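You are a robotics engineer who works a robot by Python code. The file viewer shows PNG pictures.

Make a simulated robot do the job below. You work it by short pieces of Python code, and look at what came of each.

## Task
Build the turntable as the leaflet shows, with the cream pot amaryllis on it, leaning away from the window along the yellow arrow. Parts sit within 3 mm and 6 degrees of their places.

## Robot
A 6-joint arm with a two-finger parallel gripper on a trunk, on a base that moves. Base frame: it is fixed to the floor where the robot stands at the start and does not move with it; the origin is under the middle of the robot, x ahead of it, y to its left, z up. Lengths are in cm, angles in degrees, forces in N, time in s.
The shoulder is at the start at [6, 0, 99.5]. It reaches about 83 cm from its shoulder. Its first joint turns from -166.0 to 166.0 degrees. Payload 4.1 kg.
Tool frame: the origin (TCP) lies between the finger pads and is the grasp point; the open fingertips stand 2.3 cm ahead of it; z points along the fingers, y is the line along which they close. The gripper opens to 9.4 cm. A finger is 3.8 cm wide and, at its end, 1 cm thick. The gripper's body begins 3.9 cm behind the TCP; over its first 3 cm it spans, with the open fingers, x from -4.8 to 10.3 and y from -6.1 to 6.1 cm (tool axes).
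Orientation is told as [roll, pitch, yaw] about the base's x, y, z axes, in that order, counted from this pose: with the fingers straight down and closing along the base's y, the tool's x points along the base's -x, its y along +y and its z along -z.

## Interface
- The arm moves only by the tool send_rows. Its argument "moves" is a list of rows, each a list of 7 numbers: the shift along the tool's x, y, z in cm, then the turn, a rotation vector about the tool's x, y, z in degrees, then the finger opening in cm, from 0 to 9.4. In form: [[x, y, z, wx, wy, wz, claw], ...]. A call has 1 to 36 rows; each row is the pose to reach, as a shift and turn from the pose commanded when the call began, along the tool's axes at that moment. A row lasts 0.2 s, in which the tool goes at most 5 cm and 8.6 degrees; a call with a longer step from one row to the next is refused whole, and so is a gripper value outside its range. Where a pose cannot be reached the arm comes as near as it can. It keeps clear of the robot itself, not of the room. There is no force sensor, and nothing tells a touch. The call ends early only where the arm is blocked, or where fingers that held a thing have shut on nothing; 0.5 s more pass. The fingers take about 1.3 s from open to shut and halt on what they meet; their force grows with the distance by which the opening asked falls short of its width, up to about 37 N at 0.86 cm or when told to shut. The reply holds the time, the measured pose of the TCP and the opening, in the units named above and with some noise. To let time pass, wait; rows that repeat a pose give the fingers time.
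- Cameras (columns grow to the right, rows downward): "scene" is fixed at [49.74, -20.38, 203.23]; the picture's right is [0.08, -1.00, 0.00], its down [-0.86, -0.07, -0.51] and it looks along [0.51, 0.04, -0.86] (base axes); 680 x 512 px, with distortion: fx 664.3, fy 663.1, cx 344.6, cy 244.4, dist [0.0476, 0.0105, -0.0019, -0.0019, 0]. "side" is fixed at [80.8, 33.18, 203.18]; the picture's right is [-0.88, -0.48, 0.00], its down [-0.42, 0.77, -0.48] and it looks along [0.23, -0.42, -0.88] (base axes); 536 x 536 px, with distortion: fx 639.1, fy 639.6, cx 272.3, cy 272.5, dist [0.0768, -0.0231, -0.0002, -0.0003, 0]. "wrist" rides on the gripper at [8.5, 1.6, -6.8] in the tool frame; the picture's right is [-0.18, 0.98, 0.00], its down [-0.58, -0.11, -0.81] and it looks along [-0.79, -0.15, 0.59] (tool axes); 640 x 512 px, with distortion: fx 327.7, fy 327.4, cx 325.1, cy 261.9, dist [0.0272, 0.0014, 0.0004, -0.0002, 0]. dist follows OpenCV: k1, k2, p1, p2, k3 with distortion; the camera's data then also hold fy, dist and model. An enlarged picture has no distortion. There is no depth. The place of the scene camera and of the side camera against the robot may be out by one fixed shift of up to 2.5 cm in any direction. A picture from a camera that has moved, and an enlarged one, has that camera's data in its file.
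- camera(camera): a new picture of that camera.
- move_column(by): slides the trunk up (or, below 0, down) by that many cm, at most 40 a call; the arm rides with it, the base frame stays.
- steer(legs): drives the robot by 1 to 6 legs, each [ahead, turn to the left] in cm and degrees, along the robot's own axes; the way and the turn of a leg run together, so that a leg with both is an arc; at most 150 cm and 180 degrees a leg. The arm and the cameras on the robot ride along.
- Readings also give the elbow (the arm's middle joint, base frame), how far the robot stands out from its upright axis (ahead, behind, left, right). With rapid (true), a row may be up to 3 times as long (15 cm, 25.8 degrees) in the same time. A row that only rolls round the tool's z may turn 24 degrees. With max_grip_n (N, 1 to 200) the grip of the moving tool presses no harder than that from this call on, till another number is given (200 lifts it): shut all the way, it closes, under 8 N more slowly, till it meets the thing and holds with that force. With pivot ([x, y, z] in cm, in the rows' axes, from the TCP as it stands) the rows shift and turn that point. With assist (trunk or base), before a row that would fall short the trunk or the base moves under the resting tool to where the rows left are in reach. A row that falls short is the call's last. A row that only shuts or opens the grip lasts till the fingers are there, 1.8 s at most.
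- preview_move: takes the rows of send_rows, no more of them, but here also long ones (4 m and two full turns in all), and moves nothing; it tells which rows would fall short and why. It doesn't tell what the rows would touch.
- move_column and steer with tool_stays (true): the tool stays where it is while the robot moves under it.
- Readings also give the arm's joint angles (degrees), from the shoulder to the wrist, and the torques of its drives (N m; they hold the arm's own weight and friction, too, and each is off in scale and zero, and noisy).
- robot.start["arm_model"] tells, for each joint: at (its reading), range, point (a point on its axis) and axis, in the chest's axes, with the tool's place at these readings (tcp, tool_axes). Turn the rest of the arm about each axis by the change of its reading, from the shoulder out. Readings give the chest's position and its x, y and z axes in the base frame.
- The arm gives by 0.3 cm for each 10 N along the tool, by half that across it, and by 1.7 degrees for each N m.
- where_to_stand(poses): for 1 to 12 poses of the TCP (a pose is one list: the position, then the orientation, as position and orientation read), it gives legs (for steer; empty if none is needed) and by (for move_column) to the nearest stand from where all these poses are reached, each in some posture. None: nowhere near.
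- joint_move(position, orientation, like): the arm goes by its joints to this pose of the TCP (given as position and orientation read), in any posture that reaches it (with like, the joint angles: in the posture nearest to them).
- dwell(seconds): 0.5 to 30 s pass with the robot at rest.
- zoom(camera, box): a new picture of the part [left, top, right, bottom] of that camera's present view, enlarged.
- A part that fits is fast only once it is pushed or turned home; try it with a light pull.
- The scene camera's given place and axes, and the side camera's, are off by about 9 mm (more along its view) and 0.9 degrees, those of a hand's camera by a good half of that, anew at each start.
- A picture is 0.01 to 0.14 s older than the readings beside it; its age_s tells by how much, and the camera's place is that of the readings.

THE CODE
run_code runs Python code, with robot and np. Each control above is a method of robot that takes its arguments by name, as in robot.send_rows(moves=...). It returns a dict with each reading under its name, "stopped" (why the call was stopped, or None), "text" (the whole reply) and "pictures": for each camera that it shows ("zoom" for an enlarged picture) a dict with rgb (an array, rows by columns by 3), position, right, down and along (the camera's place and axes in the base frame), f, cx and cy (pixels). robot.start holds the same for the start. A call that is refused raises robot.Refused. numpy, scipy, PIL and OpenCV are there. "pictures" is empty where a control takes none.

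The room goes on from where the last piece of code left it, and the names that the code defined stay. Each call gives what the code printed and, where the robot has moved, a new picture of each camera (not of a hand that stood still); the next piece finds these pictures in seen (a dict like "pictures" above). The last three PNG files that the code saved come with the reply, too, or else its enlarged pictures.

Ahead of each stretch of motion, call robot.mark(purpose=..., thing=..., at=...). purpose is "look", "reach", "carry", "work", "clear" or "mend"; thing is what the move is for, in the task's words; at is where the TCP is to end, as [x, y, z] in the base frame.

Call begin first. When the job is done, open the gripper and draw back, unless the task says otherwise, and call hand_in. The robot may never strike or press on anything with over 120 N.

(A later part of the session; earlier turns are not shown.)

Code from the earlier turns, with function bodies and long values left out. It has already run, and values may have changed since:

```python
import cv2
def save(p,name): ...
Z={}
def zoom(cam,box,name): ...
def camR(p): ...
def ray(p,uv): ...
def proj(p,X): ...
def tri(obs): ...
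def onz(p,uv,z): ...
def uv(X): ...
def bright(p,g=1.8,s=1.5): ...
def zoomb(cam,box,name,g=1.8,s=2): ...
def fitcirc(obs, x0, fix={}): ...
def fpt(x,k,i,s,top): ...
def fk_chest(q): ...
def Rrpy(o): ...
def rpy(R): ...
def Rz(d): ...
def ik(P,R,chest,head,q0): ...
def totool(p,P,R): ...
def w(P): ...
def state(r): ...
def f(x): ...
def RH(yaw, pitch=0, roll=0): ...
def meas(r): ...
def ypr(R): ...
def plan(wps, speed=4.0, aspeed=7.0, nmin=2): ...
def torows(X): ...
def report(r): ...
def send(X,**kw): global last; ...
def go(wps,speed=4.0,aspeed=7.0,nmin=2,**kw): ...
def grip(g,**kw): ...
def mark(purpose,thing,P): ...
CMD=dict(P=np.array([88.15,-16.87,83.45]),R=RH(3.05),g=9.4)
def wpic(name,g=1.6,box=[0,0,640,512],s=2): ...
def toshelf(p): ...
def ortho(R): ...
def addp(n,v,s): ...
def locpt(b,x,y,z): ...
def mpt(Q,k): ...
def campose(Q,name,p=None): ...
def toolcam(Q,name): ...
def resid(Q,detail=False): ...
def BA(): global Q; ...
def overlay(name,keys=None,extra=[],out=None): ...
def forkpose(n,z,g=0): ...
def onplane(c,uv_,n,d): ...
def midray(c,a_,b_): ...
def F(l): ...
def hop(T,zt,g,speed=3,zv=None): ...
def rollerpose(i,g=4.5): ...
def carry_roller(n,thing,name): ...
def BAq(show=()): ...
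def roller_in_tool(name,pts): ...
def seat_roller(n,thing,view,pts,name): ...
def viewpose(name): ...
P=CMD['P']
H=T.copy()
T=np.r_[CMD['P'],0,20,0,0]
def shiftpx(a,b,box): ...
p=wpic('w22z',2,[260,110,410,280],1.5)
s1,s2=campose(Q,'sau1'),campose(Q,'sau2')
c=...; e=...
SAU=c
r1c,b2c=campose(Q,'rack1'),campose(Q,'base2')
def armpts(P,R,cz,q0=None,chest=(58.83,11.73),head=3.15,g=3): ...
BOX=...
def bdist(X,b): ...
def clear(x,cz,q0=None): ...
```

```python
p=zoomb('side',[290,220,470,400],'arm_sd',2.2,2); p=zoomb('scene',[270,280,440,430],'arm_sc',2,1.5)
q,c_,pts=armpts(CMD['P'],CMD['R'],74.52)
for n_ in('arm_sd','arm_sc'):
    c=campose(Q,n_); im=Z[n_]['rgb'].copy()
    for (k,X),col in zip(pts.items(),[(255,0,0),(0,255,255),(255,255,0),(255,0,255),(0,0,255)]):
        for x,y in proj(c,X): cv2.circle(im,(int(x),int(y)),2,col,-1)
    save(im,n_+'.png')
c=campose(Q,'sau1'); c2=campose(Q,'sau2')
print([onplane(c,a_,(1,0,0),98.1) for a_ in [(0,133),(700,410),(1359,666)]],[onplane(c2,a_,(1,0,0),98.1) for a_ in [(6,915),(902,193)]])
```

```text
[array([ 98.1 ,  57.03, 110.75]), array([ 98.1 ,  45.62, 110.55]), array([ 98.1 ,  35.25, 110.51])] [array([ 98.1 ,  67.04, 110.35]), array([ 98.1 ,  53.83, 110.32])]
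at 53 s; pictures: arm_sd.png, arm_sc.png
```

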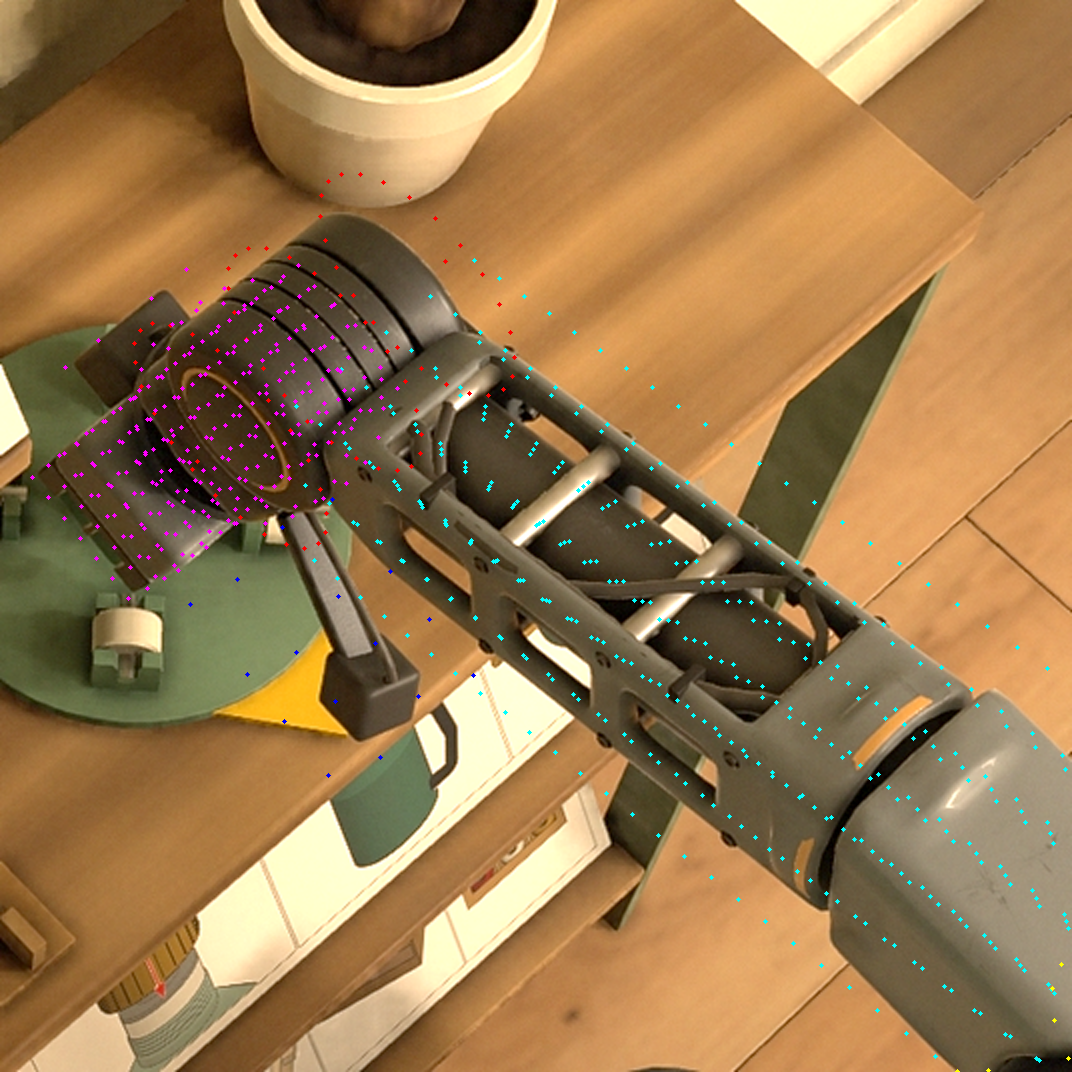

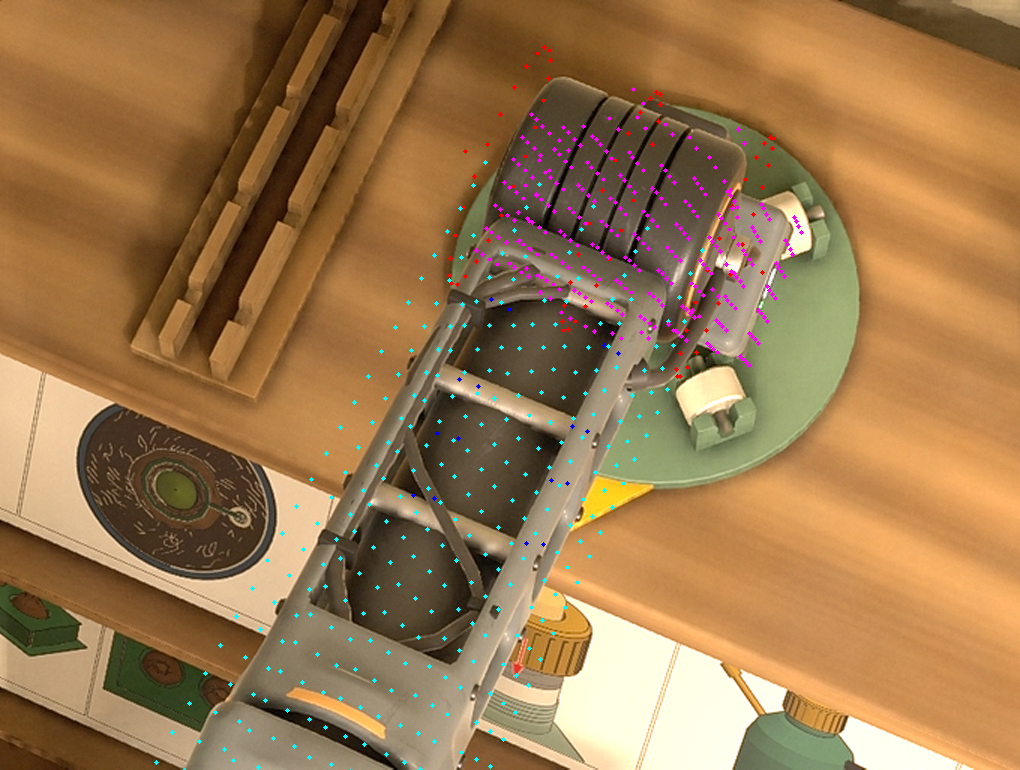

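```python
import inspect
def armpts(P,R,cz,q0=None,chest=None,head=None):
    chest=CH[:2] if chest is None else chest; head=CH[2] if head is None else head
    q,J,c_=ik(P,R,np.array([*chest,cz]),head,[0,30,0,60,0,80,0] if q0 is None else q0)
    W=J[5]; f=(W-J[4])/np.linalg.norm(W-J[4]); ax=np.cross(f,R[:,2]); ax/=np.linalg.norm(ax); up=np.cross(ax,f)
    th=np.linspace(0,2*np.pi,24,endpoint=False)
    wr=[W+s*ax+3.8*(np.cos(t)*f+np.sin(t)*up) for s in(-3.6,0,3.6) for t in th]+[W+4.8*ax]
    fa=[W-l*f+s*3.3*ax+t*3.3*up for l in np.arange(3,33,1.) for s in(-1,-.5,0,.5,1) for t in(-1,0,1)]
    ea=np.cross([0,0,1],W-J[1]); ea/=np.linalg.norm(ea); eb=np.cross(ea,[0,0,1])
    el=[J[3]+s*ea+5.8*(np.cos(t)*eb+np.sin(t)*np.array([0,0,1])) for s in(-5,0,5) for t in th]
    hb=[P+R@np.array([x,y,z]) for x in np.linspace(-2.5,2.5,7) for y in np.linspace(-4.9,4.9,9) for z in(-3.9,-6,-8,-9)]+[P+R@np.array([-4.8,y,z]) for y in(-2,2) for z in(-5,-9)]+[P+R@np.array([3.5*np.cos(t),3.5*np.sin(t),z]) for t in th for z in(-10,-13)]
    cm=[P+R@np.array([x,y,z]) for x in(4,7,9,11.3) for y in(0,3.3) for z in(-5,-10)]
    return q,c_,dict(wrist=np.array(wr),fore=np.array(fa),elbow=np.array(el),hand=np.array(hb),cam=np.array(cm))
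CH=(58.83,11.73,3.15)
BOX['ledge']=([97.9,24,110.3],[121,70,140]); BOX['counter']=([0,43.2,0],[89.7,100,91.5]); BOX['canh']=([80,56,98],[92.5,63,122])
def fromplan(x0,wps,**kw):
    old=dict(CMD); CMD.update(P=np.array(x0[:3],float),R=RH(*x0[3:6]),g=x0[6]); X=plan(wps,**kw); CMD.update(old); return X
yaw=-35; G=np.r_[SAU[:2]-7.1*np.array([-np.sin(np.radians(yaw)),np.cos(np.radians(yaw))]),83.85,yaw,0,0,0]; print(G)
for cz in (77,78.5):
    print('cz',cz)
    X=fromplan(G,[[G[0],G[1],85.2,yaw,0,0,0],[101,44,85.4,-20,0,0,0],[96,34,87.2,-15,0,0,0],[96,20,88,-15,0,0,0],[99,11,89.4,-15,0,0,0],[102.6,5.1,89.0,-15,0,0,0]],speed=3)
    for x in [G]+list(X[1::2]): print(x[:4],*clear(x,cz))
```

```text
[106.42  53.7   83.85 -35.     0.     0.     0.  ]
cz 77
[106.42  53.7   83.85 -35.  ] [-41.88  47.77   0.    37.75   0.01  94.48  80.03] 0.0 [(5.0, 'wrist', 'ledge'), (5.3, 'fore', 'counter'), (5.7, 'fore', 'ledge')]
[105.22  51.55  85.09 -31.68] [-41.2   40.08   0.    48.88   0.01  91.04  76.03] 0.0 [(3.7, 'wrist', 'ledge'), (4.3, 'cam', 'canh'), (4.3, 'fore', 'ledge')]
[102.36  46.41  85.4  -24.06] [-39.31  26.12   0.    70.59   0.01  83.29  66.51] 0.0 [(2.3, 'cam', 'counter'), (2.8, 'fore', 'ledge'), (3.4, 'cam', 'canh')]
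[ 99.63  41.22  85.94 -18.86] [-36.81  15.07   0.    85.42   0.01  79.51  58.82] 0.0 [(0.0, 'cam', 'counter'), (2.3, 'fore', 'ledge'), (2.8, 'cam', 'can')]
[ 97.25  35.91  86.78 -16.25] [-33.17   5.36   0.    96.32   0.01  78.33  52.58] 0.0 [(1.0, 'cam', 'counter'), (2.0, 'fore', 'ledge'), (2.0, 'wrist', 'ledge')]
[ 96.14  30.17  87.39 -15.14] [-26.88  -2.17   0.   103.82   0.01  78.35  45.17] 0.0 [(1.4, 'wrist', 'ledge'), (2.5, 'fore', 'ledge'), (7.0, 'cam', 'counter')]
[ 96.06  24.29  87.77 -15.  ] [-18.23  -7.01   0.   108.16   0.01  78.85  36.38] 0.0 [(1.4, 'wrist', 'ledge'), (4.1, 'fore', 'ledge'), (9.5, 'hand', 'ledge')]
[ 96.73  18.47  88.3  -15.  ] [ -8.2   -8.93   0.   109.14   0.01  79.79  26.35] 0.0 [(1.9, 'wrist', 'ledge'), (5.0, 'fore', 'ledge'), (9.3, 'hand', 'ledge')]
[ 98.49  12.91  89.   -15.  ] [  1.72  -6.93   0.   105.99   0.01  80.93  16.43] 0.0 [(7.3, 'wrist', 'ledge'), (8.1, 'fore', 'ledge'), (11.2, 'hand', 'ledge')]
[101.11   7.64  89.12 -15.  ] [ 10.11  -1.69   0.   100.35   0.01  81.33   8.04] 0.0 [(12.1, 'wrist', 'ledge'), (12.6, 'fore', 'ledge'), (14.7, 'hand', 'wall')]
[102.6   5.1  89.  -15. ] [13.6   1.71  0.   96.8   0.01 81.49  4.55] 0.0 [(13.2, 'hand', 'wall'), (14.0, 'wrist', 'wall'), (14.4, 'fore', 'ledge')]
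cz 78.5
[106.42  53.7   83.85 -35.  ] [-41.88  46.83   0.    41.97   0.01  91.2   80.03] 0.0 [(5.0, 'wrist', 'ledge'), (5.5, 'fore', 'ledge'), (6.2, 'cam', 'canh')]
[105.22  51.55  85.09 -31.68] [-41.2   39.63   0.    52.19   0.01  88.19  76.03] 0.0 [(3.7, 'wrist', 'ledge'), (3.8, 'fore', 'ledge'), (4.3, 'cam', 'canh')]
[102.36  46.41  85.4  -24.06] [-39.31  26.22   0.    72.98   0.01  80.8   66.51] 0.0 [(2.3, 'cam', 'counter'), (2.4, 'fore', 'ledge'), (3.4, 'cam', 'canh')]
[ 99.63  41.22  85.94 -18.86] [-36.81  15.34   0.    87.6    0.01  77.06  58.82] 0.0 [(0.0, 'cam', 'counter'), (2.1, 'fore', 'ledge'), (2.8, 'cam', 'can')]
[ 97.25  35.91  86.78 -16.25] [-33.17   5.68   0.    98.48   0.01  75.84  52.58] 0.0 [(1.0, 'cam', 'counter'), (1.9, 'fore', 'ledge'), (2.0, 'wrist', 'ledge')]
[ 96.14  30.17  87.39 -15.14] [-26.88  -1.85   0.   106.03   0.01  75.82  45.17] 0.0 [(1.4, 'wrist', 'ledge'), (2.3, 'fore', 'ledge'), (7.0, 'cam', 'counter')]
[ 96.06  24.29  87.77 -15.  ] [-18.23  -6.71   0.   110.42   0.01  76.29  36.38] 0.0 [(1.5, 'wrist', 'ledge'), (3.9, 'fore', 'ledge'), (9.5, 'hand', 'ledge')]
[ 96.73  18.47  88.3  -15.  ] [ -8.2   -8.67   0.   111.44   0.01  77.23  26.35] 0.0 [(1.9, 'wrist', 'ledge'), (4.8, 'fore', 'ledge'), (9.3, 'hand', 'ledge')]
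[ 98.49  12.91  89.   -15.  ] [  1.72  -6.73   0.   108.34   0.01  78.39  16.43] 0.0 [(7.3, 'wrist', 'ledge'), (8.1, 'fore', 'ledge'), (11.2, 'hand', 'ledge')]
[101.11   7.64  89.12 -15.  ] [ 10.11  -1.51   0.   102.7    0.01  78.8    8.04] 0.0 [(12.1, 'wrist', 'ledge'), (12.6, 'fore', 'ledge'), (14.7, 'hand', 'wall')]
[102.6   5.1  89.  -15. ] [13.6   1.89  0.   99.14  0.01 78.97  4.55] 0.0 [(13.2, 'hand', 'wall'), (14.0, 'wrist', 'wall'), (14.4, 'fore', 'ledge')]
at 53 s; pictures: none, as the robot has not moved
```

```python
cz=78.0
x0=np.r_[CMD['P']+[0,0,3.5],0,20,0,3.0]
WIN=[[101.5,24,86.7,-8,14,0,3.0],[104,42,86.2,-25,3,0,3.2],[106.2,53.3,86.1,-35,0,0,3.2]]
for x in [x0]+list(fromplan(x0,WIN,speed=3.5)): print(x[:5],*clear(x,cz))
WOUT=[[G[0],G[1],85.1,yaw,0,0,0],[104.5,44,85.2,-27,0,0,0],[102,35,86.7,-20,0,0,0],[97.5,27,87.2,-15,0,0,0],[97.5,18,87.9,-15,0,0,0],[99.5,11,89.5,-15,0,0,0],[102.6,5.1,89.0,-15,0,0,0]]
print()
for x in fromplan(G,WOUT,speed=3): print(x[:5],*clear(x,cz)[1:])
```

```text
[103.76  11.88  88.53   0.    20.  ] [  3.48  -7.96   0.   111.33   0.14  56.63  -0.39] 0.0 [(8.6, 'wrist', 'ledge'), (9.2, 'fore', 'ledge'), (12.7, 'hand', 'ledge')]
[103.55  13.01  88.36  -0.75  19.44] [  1.37  -7.98   0.   111.54  -1.    57.03   2.94] 0.0 [(7.4, 'wrist', 'ledge'), (8.1, 'fore', 'ledge'), (12.0, 'hand', 'ledge')]
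[103.18  15.29  88.04  -2.3   18.29] [ -2.84  -7.69   0.   111.61  -3.06  58.     9.5 ] 0.0 [(5.0, 'wrist', 'ledge'), (6.2, 'fore', 'ledge'), (10.9, 'hand', 'ledge')]
[102.73  18.73  87.59  -4.74  16.52] [ -8.99  -6.41   0.   110.83  -5.47  59.86  18.97] 0.0 [(2.6, 'wrist', 'ledge'), (4.1, 'fore', 'ledge'), (9.9, 'hand', 'ledge')]
[102.43  22.19  87.2   -7.33  14.68] [-14.72  -4.18   0.   108.95  -7.01  62.07  27.77] 0.0 [(2.4, 'wrist', 'ledge'), (3.2, 'fore', 'ledge'), (9.7, 'hand', 'ledge')]
[102.31  25.66  86.87 -10.08  12.78] [-19.86  -1.06   0.   105.95  -7.68  64.55  35.75] 0.0 [(2.0, 'wrist', 'ledge'), (2.1, 'fore', 'ledge'), (10.0, 'hand', 'ledge')]
[102.38  29.15  86.62 -13.01  10.79] [-24.29   2.84   0.   101.78  -7.56  67.3   42.88] 0.0 [(1.7, 'fore', 'ledge'), (2.1, 'wrist', 'ledge'), (8.3, 'cam', 'counter')]
[102.7   32.63  86.46 -16.15   8.73] [-27.97   7.46   0.    96.37  -6.79  70.35  49.23] 0.0 [(1.5, 'fore', 'ledge'), (2.2, 'wrist', 'ledge'), (4.8, 'cam', 'counter')]
[103.2   36.09  86.37 -19.4    6.72] [-31.01  12.57   0.    89.91  -5.63  73.59  54.96] 0.0 [(1.3, 'fore', 'ledge'), (2.2, 'wrist', 'ledge'), (3.5, 'cam', 'counter')]
[103.73  39.54  86.29 -22.59   4.98] [-33.67  17.92   0.    82.74  -4.39  76.84  60.32] 0.0 [(1.3, 'fore', 'ledge'), (2.3, 'wrist', 'ledge'), (3.2, 'cam', 'counter')]
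[104.31  42.99  86.23 -25.75   3.45] [-36.02  23.62   0.    74.65  -3.17  80.28  65.42] 0.0 [(1.5, 'fore', 'ledge'), (2.4, 'wrist', 'ledge'), (4.2, 'cam', 'counter')]
[104.91  46.43  86.18 -28.87   2.13] [-38.13  29.88   0.    65.25  -2.01  84.15  70.34] 0.0 [(2.0, 'fore', 'ledge'), (2.5, 'wrist', 'ledge'), (4.5, 'cam', 'canh')]
[105.54  49.87  86.13 -31.95   0.99] [-40.03  37.16   0.    53.67  -0.95  88.92  75.14] 0.0 [(2.6, 'wrist', 'ledge'), (2.9, 'fore', 'ledge'), (3.9, 'cam', 'canh')]
[105.98  52.16  86.11 -33.99   0.31] [-41.2   43.18   0.    43.58  -0.3   93.18  78.31] 0.0 [(2.7, 'wrist', 'ledge'), (3.3, 'fore', 'ledge'), (4.5, 'cam', 'canh')]
[106.2  53.3  86.1 -35.    0. ] [-41.76  46.98   0.    36.99   0.01  96.03  79.9 ] 0.0 [(2.7, 'wrist', 'ledge'), (3.5, 'fore', 'ledge'), (4.8, 'cam', 'canh')]

[106.31  53.14  84.56 -34.54   0.  ] 0.0 [(4.2, 'wrist', 'ledge'), (4.9, 'fore', 'ledge'), (5.7, 'cam', 'canh')]
[105.95  51.33  85.01 -33.04   0.  ] 0.0 [(3.8, 'wrist', 'ledge'), (4.2, 'fore', 'ledge'), (5.0, 'cam', 'canh')]
[105.39  48.51  85.15 -30.72   0.  ] 0.0 [(3.2, 'fore', 'ledge'), (3.7, 'wrist', 'ledge'), (4.6, 'cam', 'canh')]
[104.8   45.7   85.26 -28.43   0.  ] 0.0 [(2.5, 'fore', 'ledge'), (3.6, 'wrist', 'ledge'), (5.2, 'cam', 'canh')]
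[104.14  42.91  85.49 -26.19   0.  ] 0.0 [(2.0, 'fore', 'ledge'), (3.3, 'wrist', 'ledge'), (4.3, 'cam', 'counter')]
[103.43  40.15  85.84 -24.01   0.  ] 0.0 [(1.7, 'fore', 'ledge'), (3.0, 'wrist', 'ledge'), (3.4, 'cam', 'counter')]
[102.61  37.43  86.27 -21.93   0.  ] 0.0 [(1.3, 'fore', 'ledge'), (2.5, 'wrist', 'ledge'), (2.9, 'cam', 'counter')]
[101.6   34.77  86.62 -20.     0.  ] 0.0 [(1.2, 'fore', 'ledge'), (2.2, 'wrist', 'ledge'), (2.8, 'cam', 'counter')]
[100.38  32.18  86.87 -18.25   0.  ] 0.0 [(1.2, 'fore', 'ledge'), (1.9, 'wrist', 'ledge'), (4.5, 'cam', 'counter')]
[ 99.05  29.64  87.04 -16.73   0.  ] 0.0 [(1.4, 'fore', 'ledge'), (1.8, 'wrist', 'ledge'), (7.2, 'cam', 'counter')]
[ 98.08  26.94  87.22 -15.64   0.  ] 0.0 [(1.6, 'wrist', 'ledge'), (1.8, 'fore', 'ledge'), (10.1, 'cam', 'counter')]
[ 97.57  24.12  87.43 -15.08   0.  ] 0.0 [(1.4, 'wrist', 'ledge'), (2.7, 'fore', 'ledge'), (9.9, 'hand', 'ledge')]
[ 97.52  21.26  87.66 -15.     0.  ] 0.0 [(1.4, 'wrist', 'ledge'), (3.5, 'fore', 'ledge'), (9.6, 'hand', 'ledge')]
[ 97.73  18.42  87.99 -15.     0.  ] 0.0 [(2.1, 'wrist', 'ledge'), (4.1, 'fore', 'ledge'), (9.5, 'hand', 'ledge')]
[ 98.21  15.62  88.46 -15.     0.  ] 0.0 [(4.7, 'wrist', 'ledge'), (5.8, 'fore', 'ledge'), (10.1, 'hand', 'ledge')]
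[ 99.01  12.92  88.98 -15.     0.  ] 0.0 [(7.3, 'wrist', 'ledge'), (8.0, 'fore', 'ledge'), (11.3, 'hand', 'ledge')]
[100.09  10.26  89.18 -15.     0.  ] 0.0 [(9.6, 'wrist', 'ledge'), (10.3, 'fore', 'ledge'), (13.1, 'hand', 'ledge')]
[101.3    7.66  89.16 -15.     0.  ] 0.0 [(12.1, 'wrist', 'ledge'), (12.5, 'fore', 'ledge'), (14.5, 'hand', 'wall')]
[102.16   5.95  89.07 -15.     0.  ] 0.0 [(13.7, 'hand', 'wall'), (13.8, 'fore', 'ledge'), (13.8, 'wrist', 'ledge')]
[102.6   5.1  89.  -15.    0. ] 0.0 [(13.2, 'hand', 'wall'), (14.0, 'wrist', 'wall'), (14.4, 'fore', 'ledge')]
at 53 s; pictures: none, as the robot has not moved
```

```python
mark('clear','pin',CMD['P']+[0,0,3])
r=robot.move_column(by=3); last=r; CMD['P']=CMD['P']+[0,0,3]; report(r); cz=77.52
WIN=[[102,24,86.5,-5,16,0,3.0],[104.5,42,85.7,-22,5,0,3.2],[106.2,53.3,86.0,-35,0,0,3.2]]
X=plan(WIN,3.5); print(min(clear(x,cz)[2][0] for x in X)); t=robot.preview_move(moves=torows(X))['text']; print(t)
assert 'every row' in t
mark('reach','saucer',WIN[-1]); send(X)
wpic('w23',2.2)
p=zoomb('scene',[130,185,270,290],'sau3',2.5,1.5)
```

```text
t 54.0 stopped None meas [103.85  11.94  87.86] [ 0.2 19.9  0.1] cmd [103.76  11.88  88.03] [ 0. 20.  0.] open 2.95 
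 q [3.4, -7.8, 0.0, 111.2, 0.2, 56.6, -0.4] tau [-0.02, -7.65, 0.34, -8.2, 0.06, -0.22, -0.02] chest [58.72 11.71 77.45]
(1.7, 'fore', 'ledge')
every row is in reach
t 57.3 stopped None meas [106.19  53.33  85.95] [-35.1  -0.3  -0.1] cmd [106.2  53.3  86. ] [-35.  -0.   0.] open 3.23 
 q [-41.6, 47.9, 0.0, 34.8, 0.2, 97.5, 79.9] tau [0.6, -19.16, 0.21, -7.25, 0.14, -0.02, 0.0] chest [58.71 11.71 77.45]
at 57 s; pictures: scene, wrist, side, w23.png, sau3.png
```

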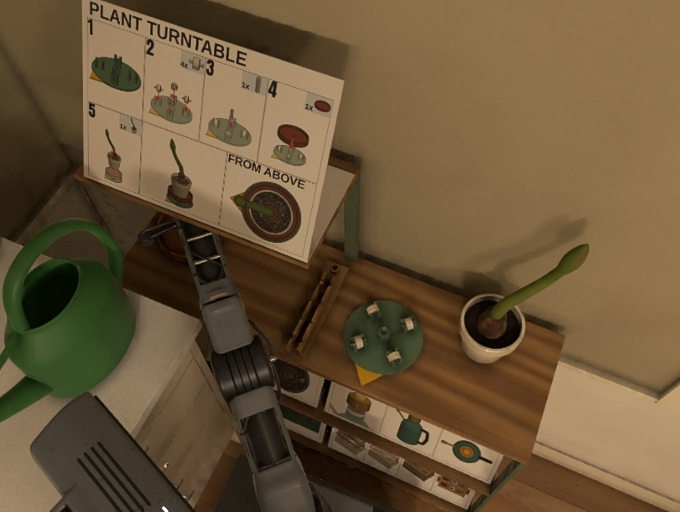

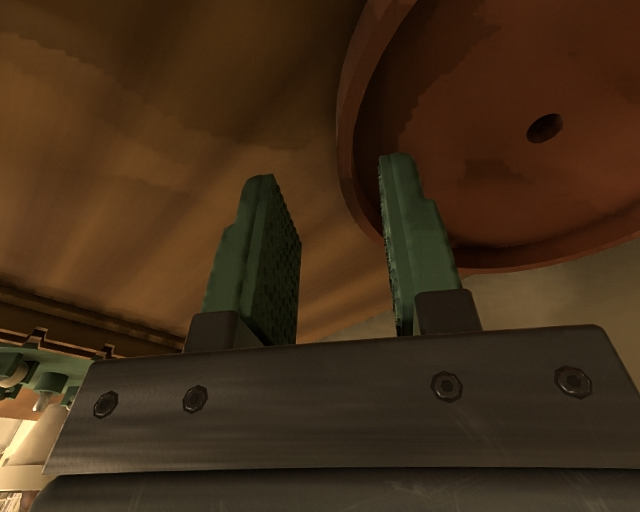

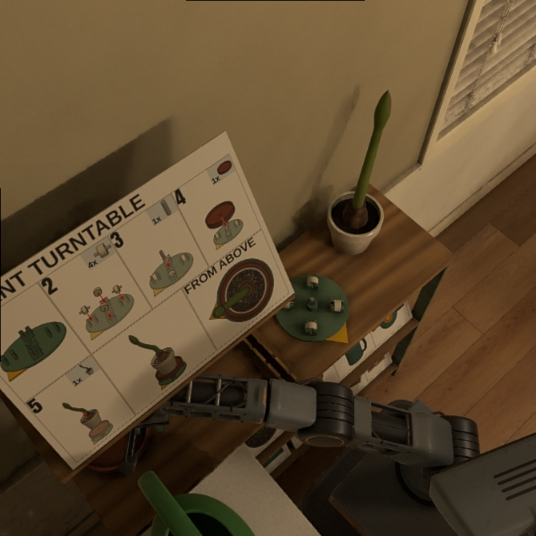

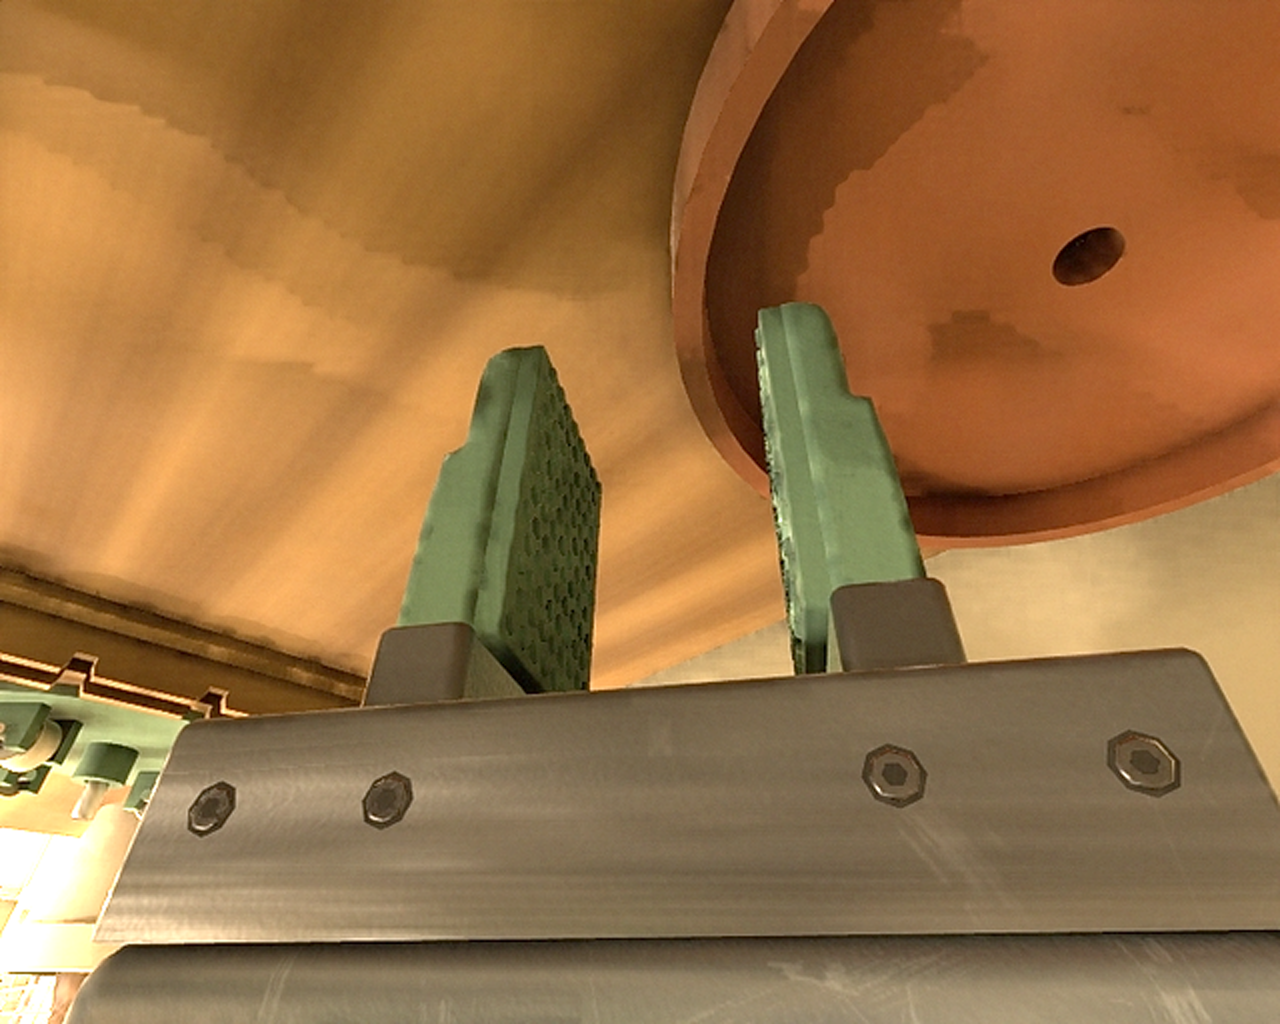

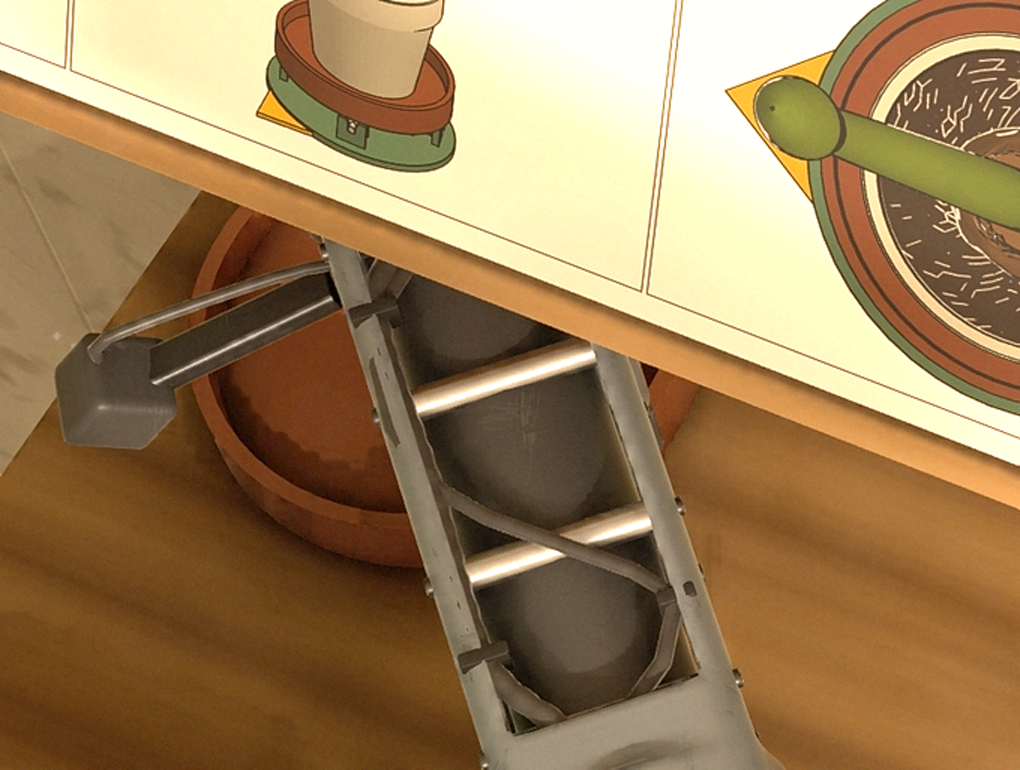

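```python
c=campose(Q,'w23')
inn=[(834,0),(770,100),(724,200),(706,300),(722,375),(760,430),(950,537),(1100,522),(1279,458)]
out=[(673,310),(690,400),(730,464),(950,548),(1100,533),(1279,471),(783,0),(722,115)]
print('inner',fitcirc([(c,inn)],SAU,{3:6.97})); print('outer',fitcirc([(c,out)],SAU,{3:7.47}))
ci,e=fitcirc([(c,inn),(s1,[(303,470),(345,642),(440,732),(640,785),(850,742),(1000,618),(1048,548),(385,287)]),(s2,[(203,759),(390,802),(600,752),(760,628),(860,430),(879,310),(868,228)])],SAU); print('all',ci,e)
ci,e=fitcirc([(c,inn)],SAU,{3:6.97})
hp=[(1053,270),(1066,285),(1125,243),(1108,227),(1075,238),(1105,274)]
print('hole',fitcirc([(c,hp)],[0,0,81.4,.6],{0:ci[0],1:ci[1]}))
for z in (81,81.2,81.4): print(fitcirc([(c,hp)],[110,59,81.4,.6],{2:z}))
p=wpic('w23z',3,[490,80,640,290],1.5)
```

```text
inner (array([110.42,  60.01,  82.72,   6.97]), 0.135)
outer (array([110.54,  59.7 ,  82.62,   7.47]), 0.031)
all [110.66  59.65  82.49   6.98] 0.133
hole (array([110.42,  60.01,  81.49,   0.62]), 0.251)
(array([110.92,  59.67,  81.  ,   0.59]), 0.003)
(array([110.73,  59.66,  81.2 ,   0.58]), 0.003)
(array([110.54,  59.65,  81.4 ,   0.57]), 0.003)
at 57 s; pictures: w23z.png
```

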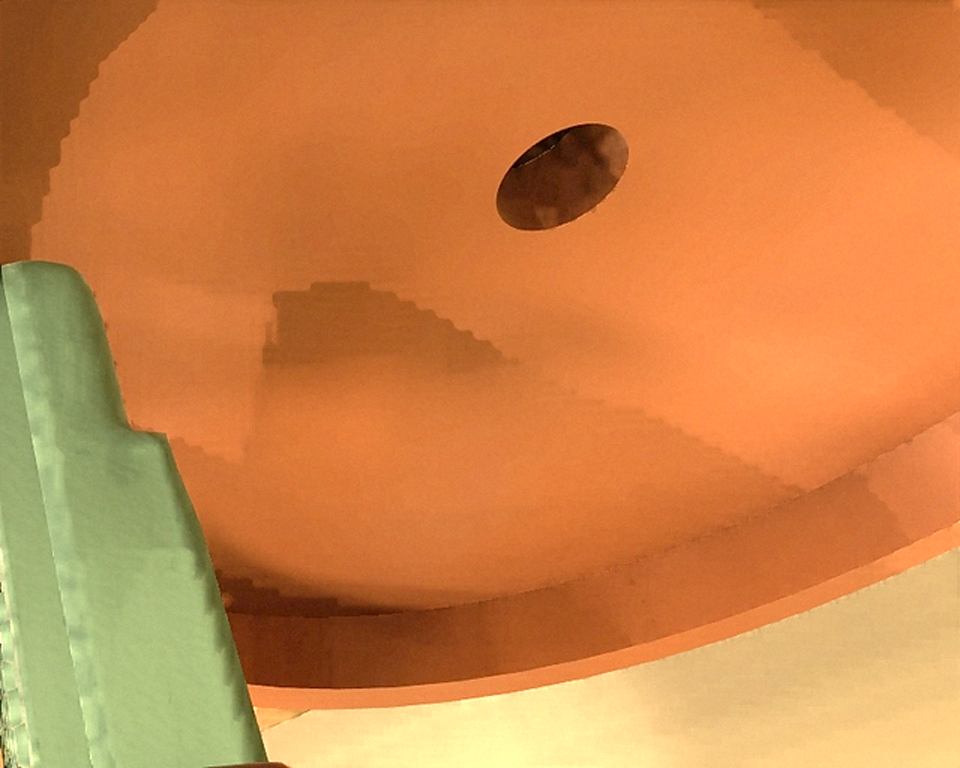

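```python
C0=np.array([110.54,59.67])
print([round(float(np.linalg.norm(onz(c,a_,82.62)[:2]-C0)),2) for a_ in inn]); print([round(float(np.linalg.norm(onz(c,a_,82.62)[:2]-C0)),2) for a_ in out])
cz_=campose(Q,'w23z')
print('floor edge',fitcirc([(cz_,[(300,617),(500,597),(700,539),(900,446)])],[0,0,81.4,7],{0:C0[0],1:C0[1],3:6.95}))
print('rim inner',fitcirc([(cz_,[(300,688),(500,675),(700,627),(900,548)])],[0,0,82.6,7],{0:C0[0],1:C0[1],3:6.95}))
print('hole top',fitcirc([(cz_,[(497,200),(530,230),(629,152),(598,124),(540,143),(590,207)])],[110,59,81.4,.6],{2:81.4}))
print('hole bottom',fitcirc([(cz_,[(520,165),(550,150),(568,133)])],[110,59,80.4,.57],{0:110.54,1:59.65,3:.57}))
p=wpic('w23y',3,[300,0,460,260],1.5)
```

```text
[6.97, 6.95, 6.96, 6.91, 6.72, 6.42, 6.94, 7.0, 6.93]
[7.47, 7.45, 7.42, 7.42, 7.52, 7.44, 7.47, 7.44]
floor edge (array([110.54,  59.67,  81.36,   6.95]), 0.02)
rim inner (array([110.54,  59.67,  82.61,   6.95]), 0.014)
hole top (array([110.53,  59.65,  81.4 ,   0.56]), 0.012)
hole bottom (array([110.54,  59.65,  80.32,   0.57]), 0.009)
at 57 s; pictures: w23y.png
```

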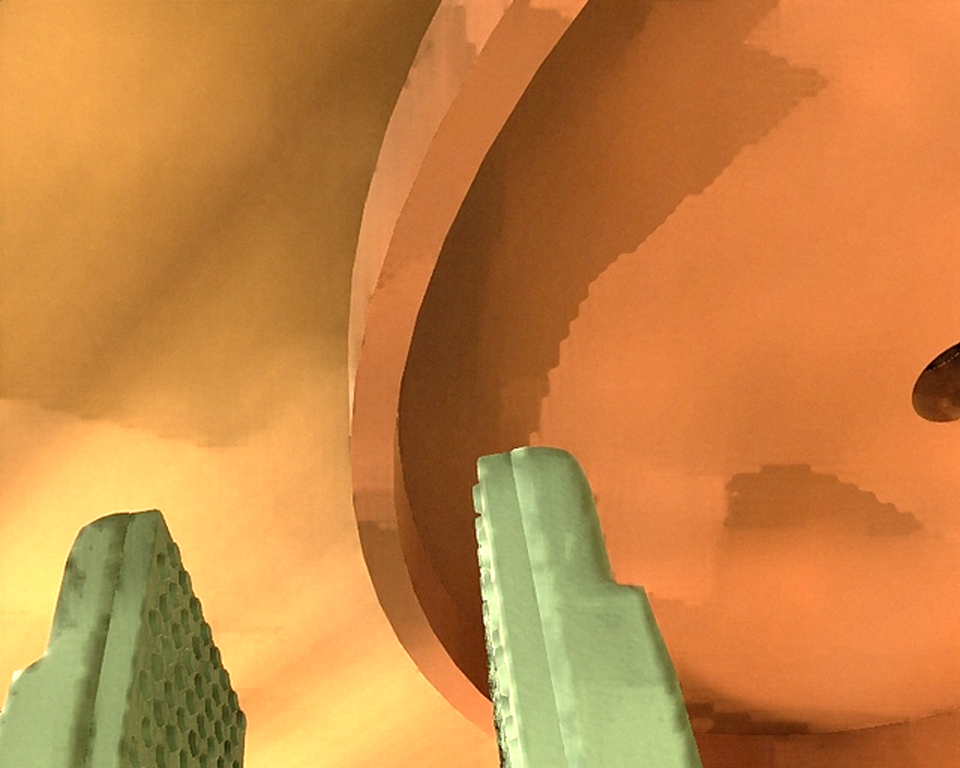

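```python
G=np.array([106.48,53.87,83.73,-35,0,0,3.2]); H=G.copy(); H[2]=85.2
mark('reach','saucer',G); go([H,G],speed=1.2)
wpic('w24',2.2)
r=grip(0,max_grip_n=200)
wpic('w25',2.2)
def circ(c3,r_,n=48,R=np.eye(3)): return [np.array(c3)+R@np.array([r_*np.cos(t),r_*np.sin(t),0]) for t in np.linspace(0,2*np.pi,n,endpoint=False)]
overlay('w25',keys=[],extra=circ((110.54,59.66,82.62),7.46)+circ((110.54,59.66,81.38),.57,12))
```

```text
t 58.7 stopped None meas [106.49  54.08  83.75] [-35.1  -0.3  -0.3] cmd [106.48  53.87  83.73] [-35.  -0.   0.] open 3.23 
 q [-41.9, 48.9, 0.0, 36.9, 0.2, 94.5, 80.0] tau [-0.03, -19.66, 0.3, -7.46, 0.1, -0.04, 0.0] chest [58.72 11.72 77.45]
t 59.6 stopped None meas [106.49  54.1   83.73] [-34.9  -0.2  -0.1] cmd [106.48  53.87  83.73] [-35.  -0.   0.] open 0.7 
 q [-41.9, 48.9, 0.0, 36.9, 0.2, 94.4, 80.0] tau [0.39, -19.34, 0.37, -7.31, 0.05, 0.04, -0.01] chest [58.72 11.72 77.45]
at 60 s; pictures: scene, wrist, side, w24.png, w25.png
```

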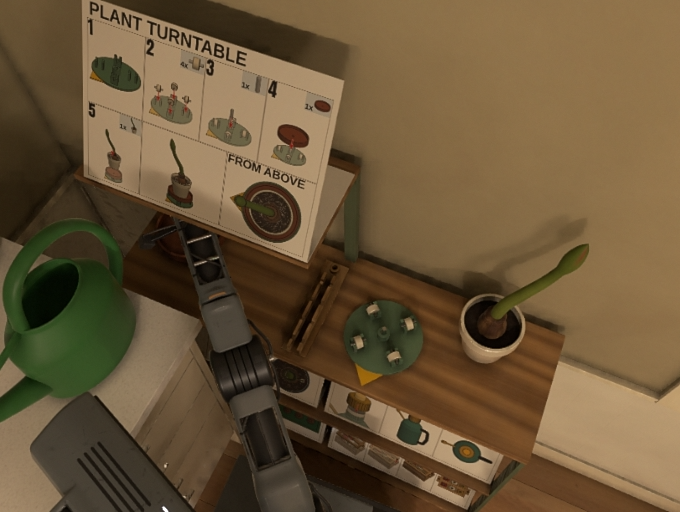

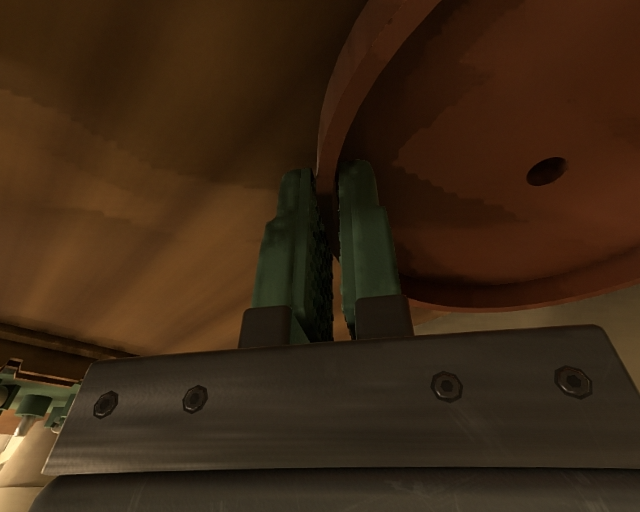

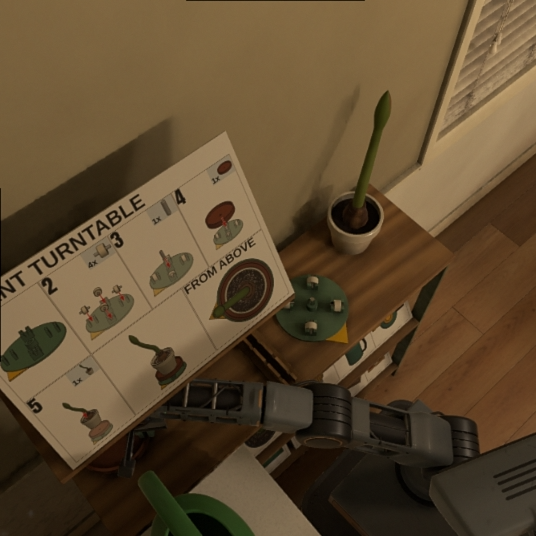

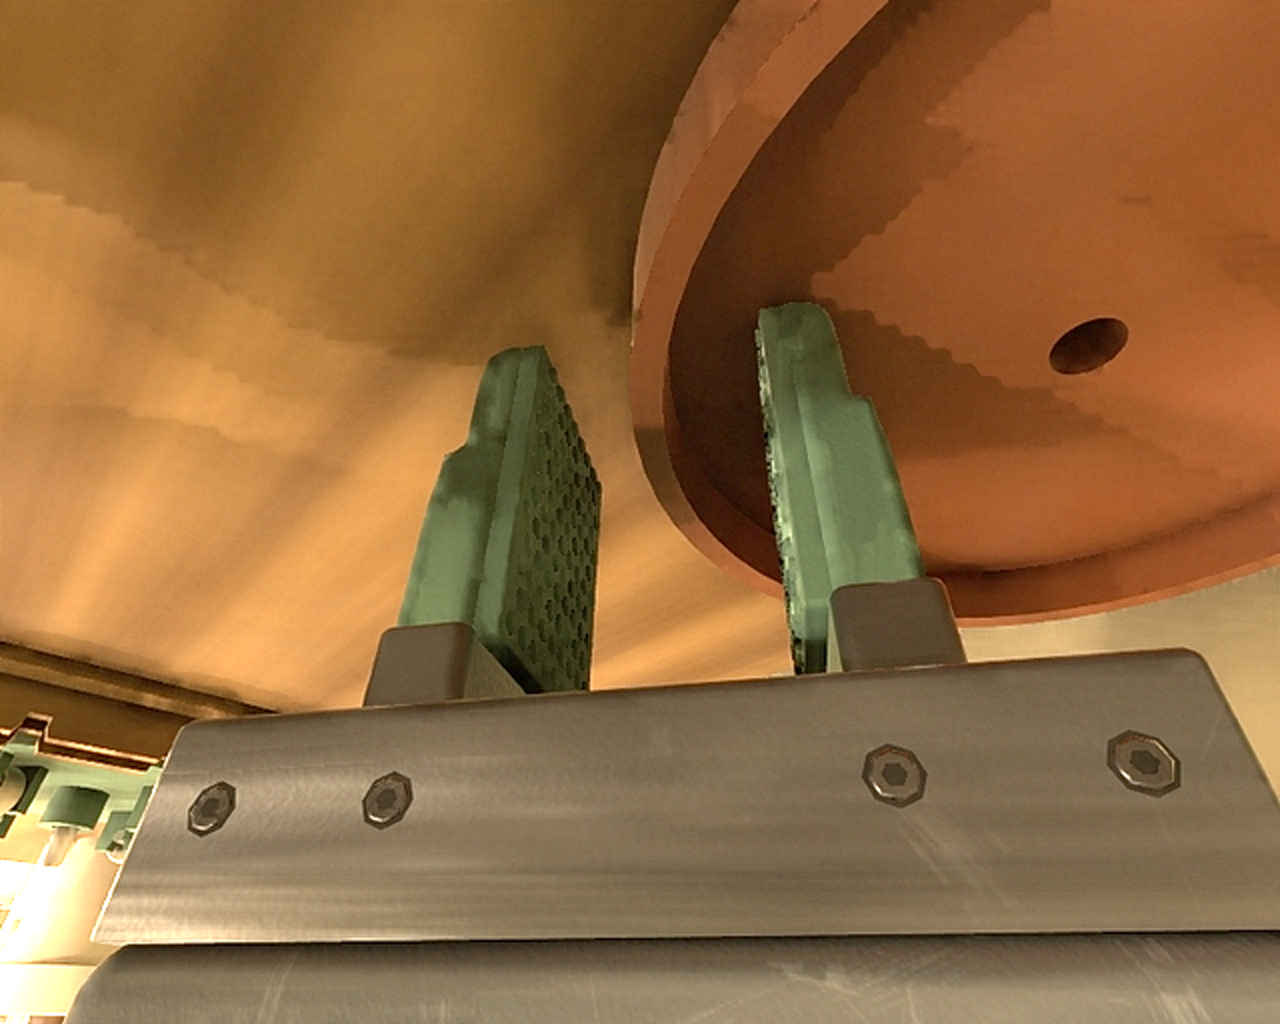

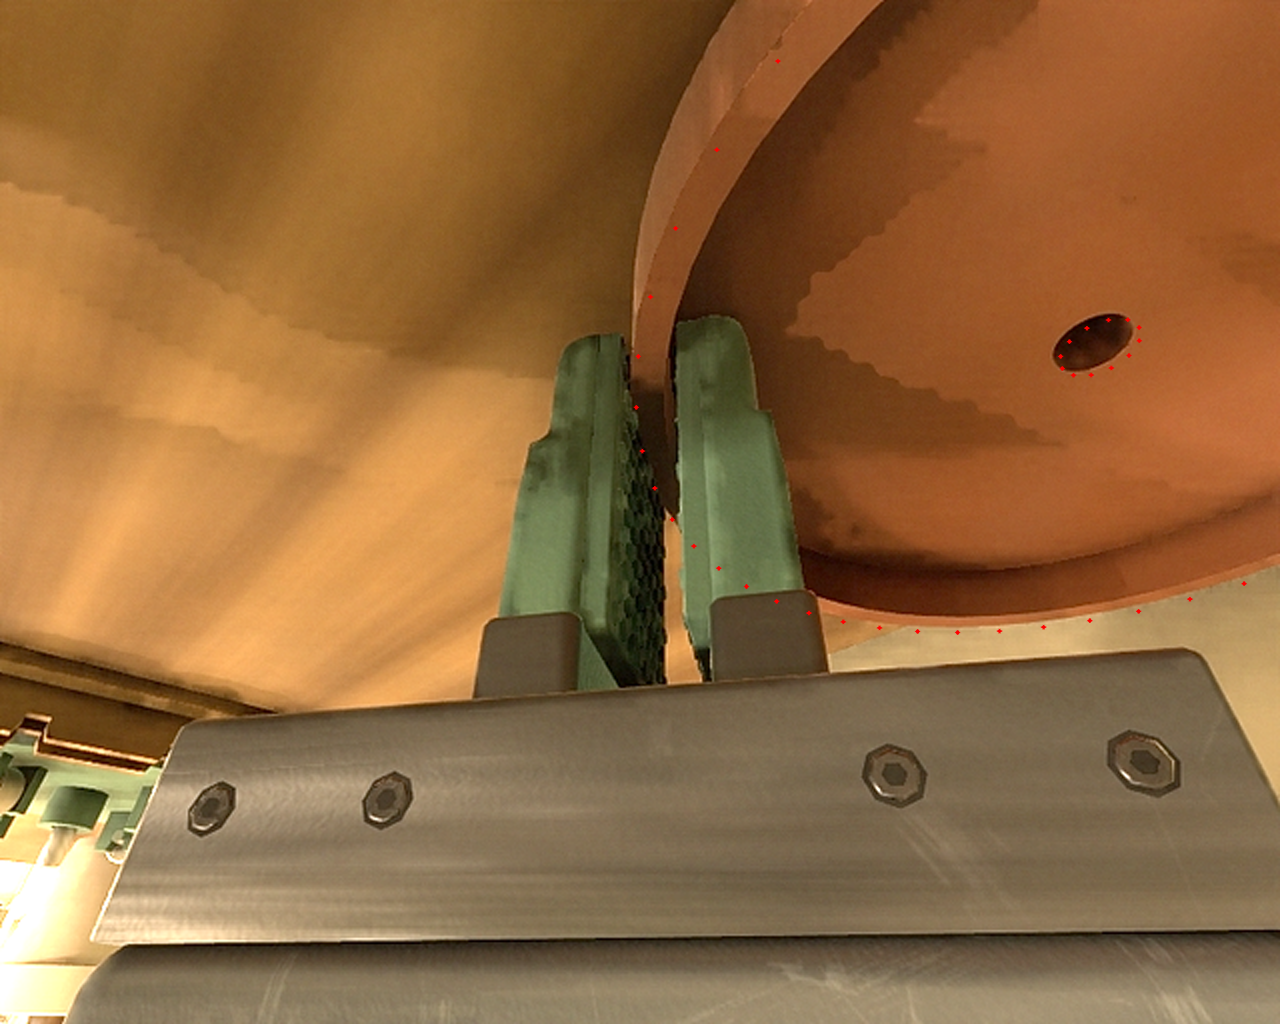

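```python
wps=[[106.45,53.8,85.3,-35,0,0,0],[104.2,43,85.6,-26,0,0,0]]
mark('carry','saucer',wps[-1]); go(wps,speed=2.5)
wpic('w26',2.2)
print(shiftpx('w25','w26',(1040,300,1150,385)))
```

```text
t 61.7 stopped None meas [104.1   42.8   85.52] [-25.9  -0.1   0. ] cmd [104.2  43.   85.6] [-26.  -0.   0.] open 0.69 
 q [-34.9, 24.4, 0.0, 73.6, 0.0, 82.0, 63.9] tau [-0.36, -15.41, 0.37, -8.27, 0.02, -0.14, 0.02] chest [58.73 11.72 77.45]
(0, -1, 0.97)
at 62 s; pictures: scene, wrist, side, w26.png
```

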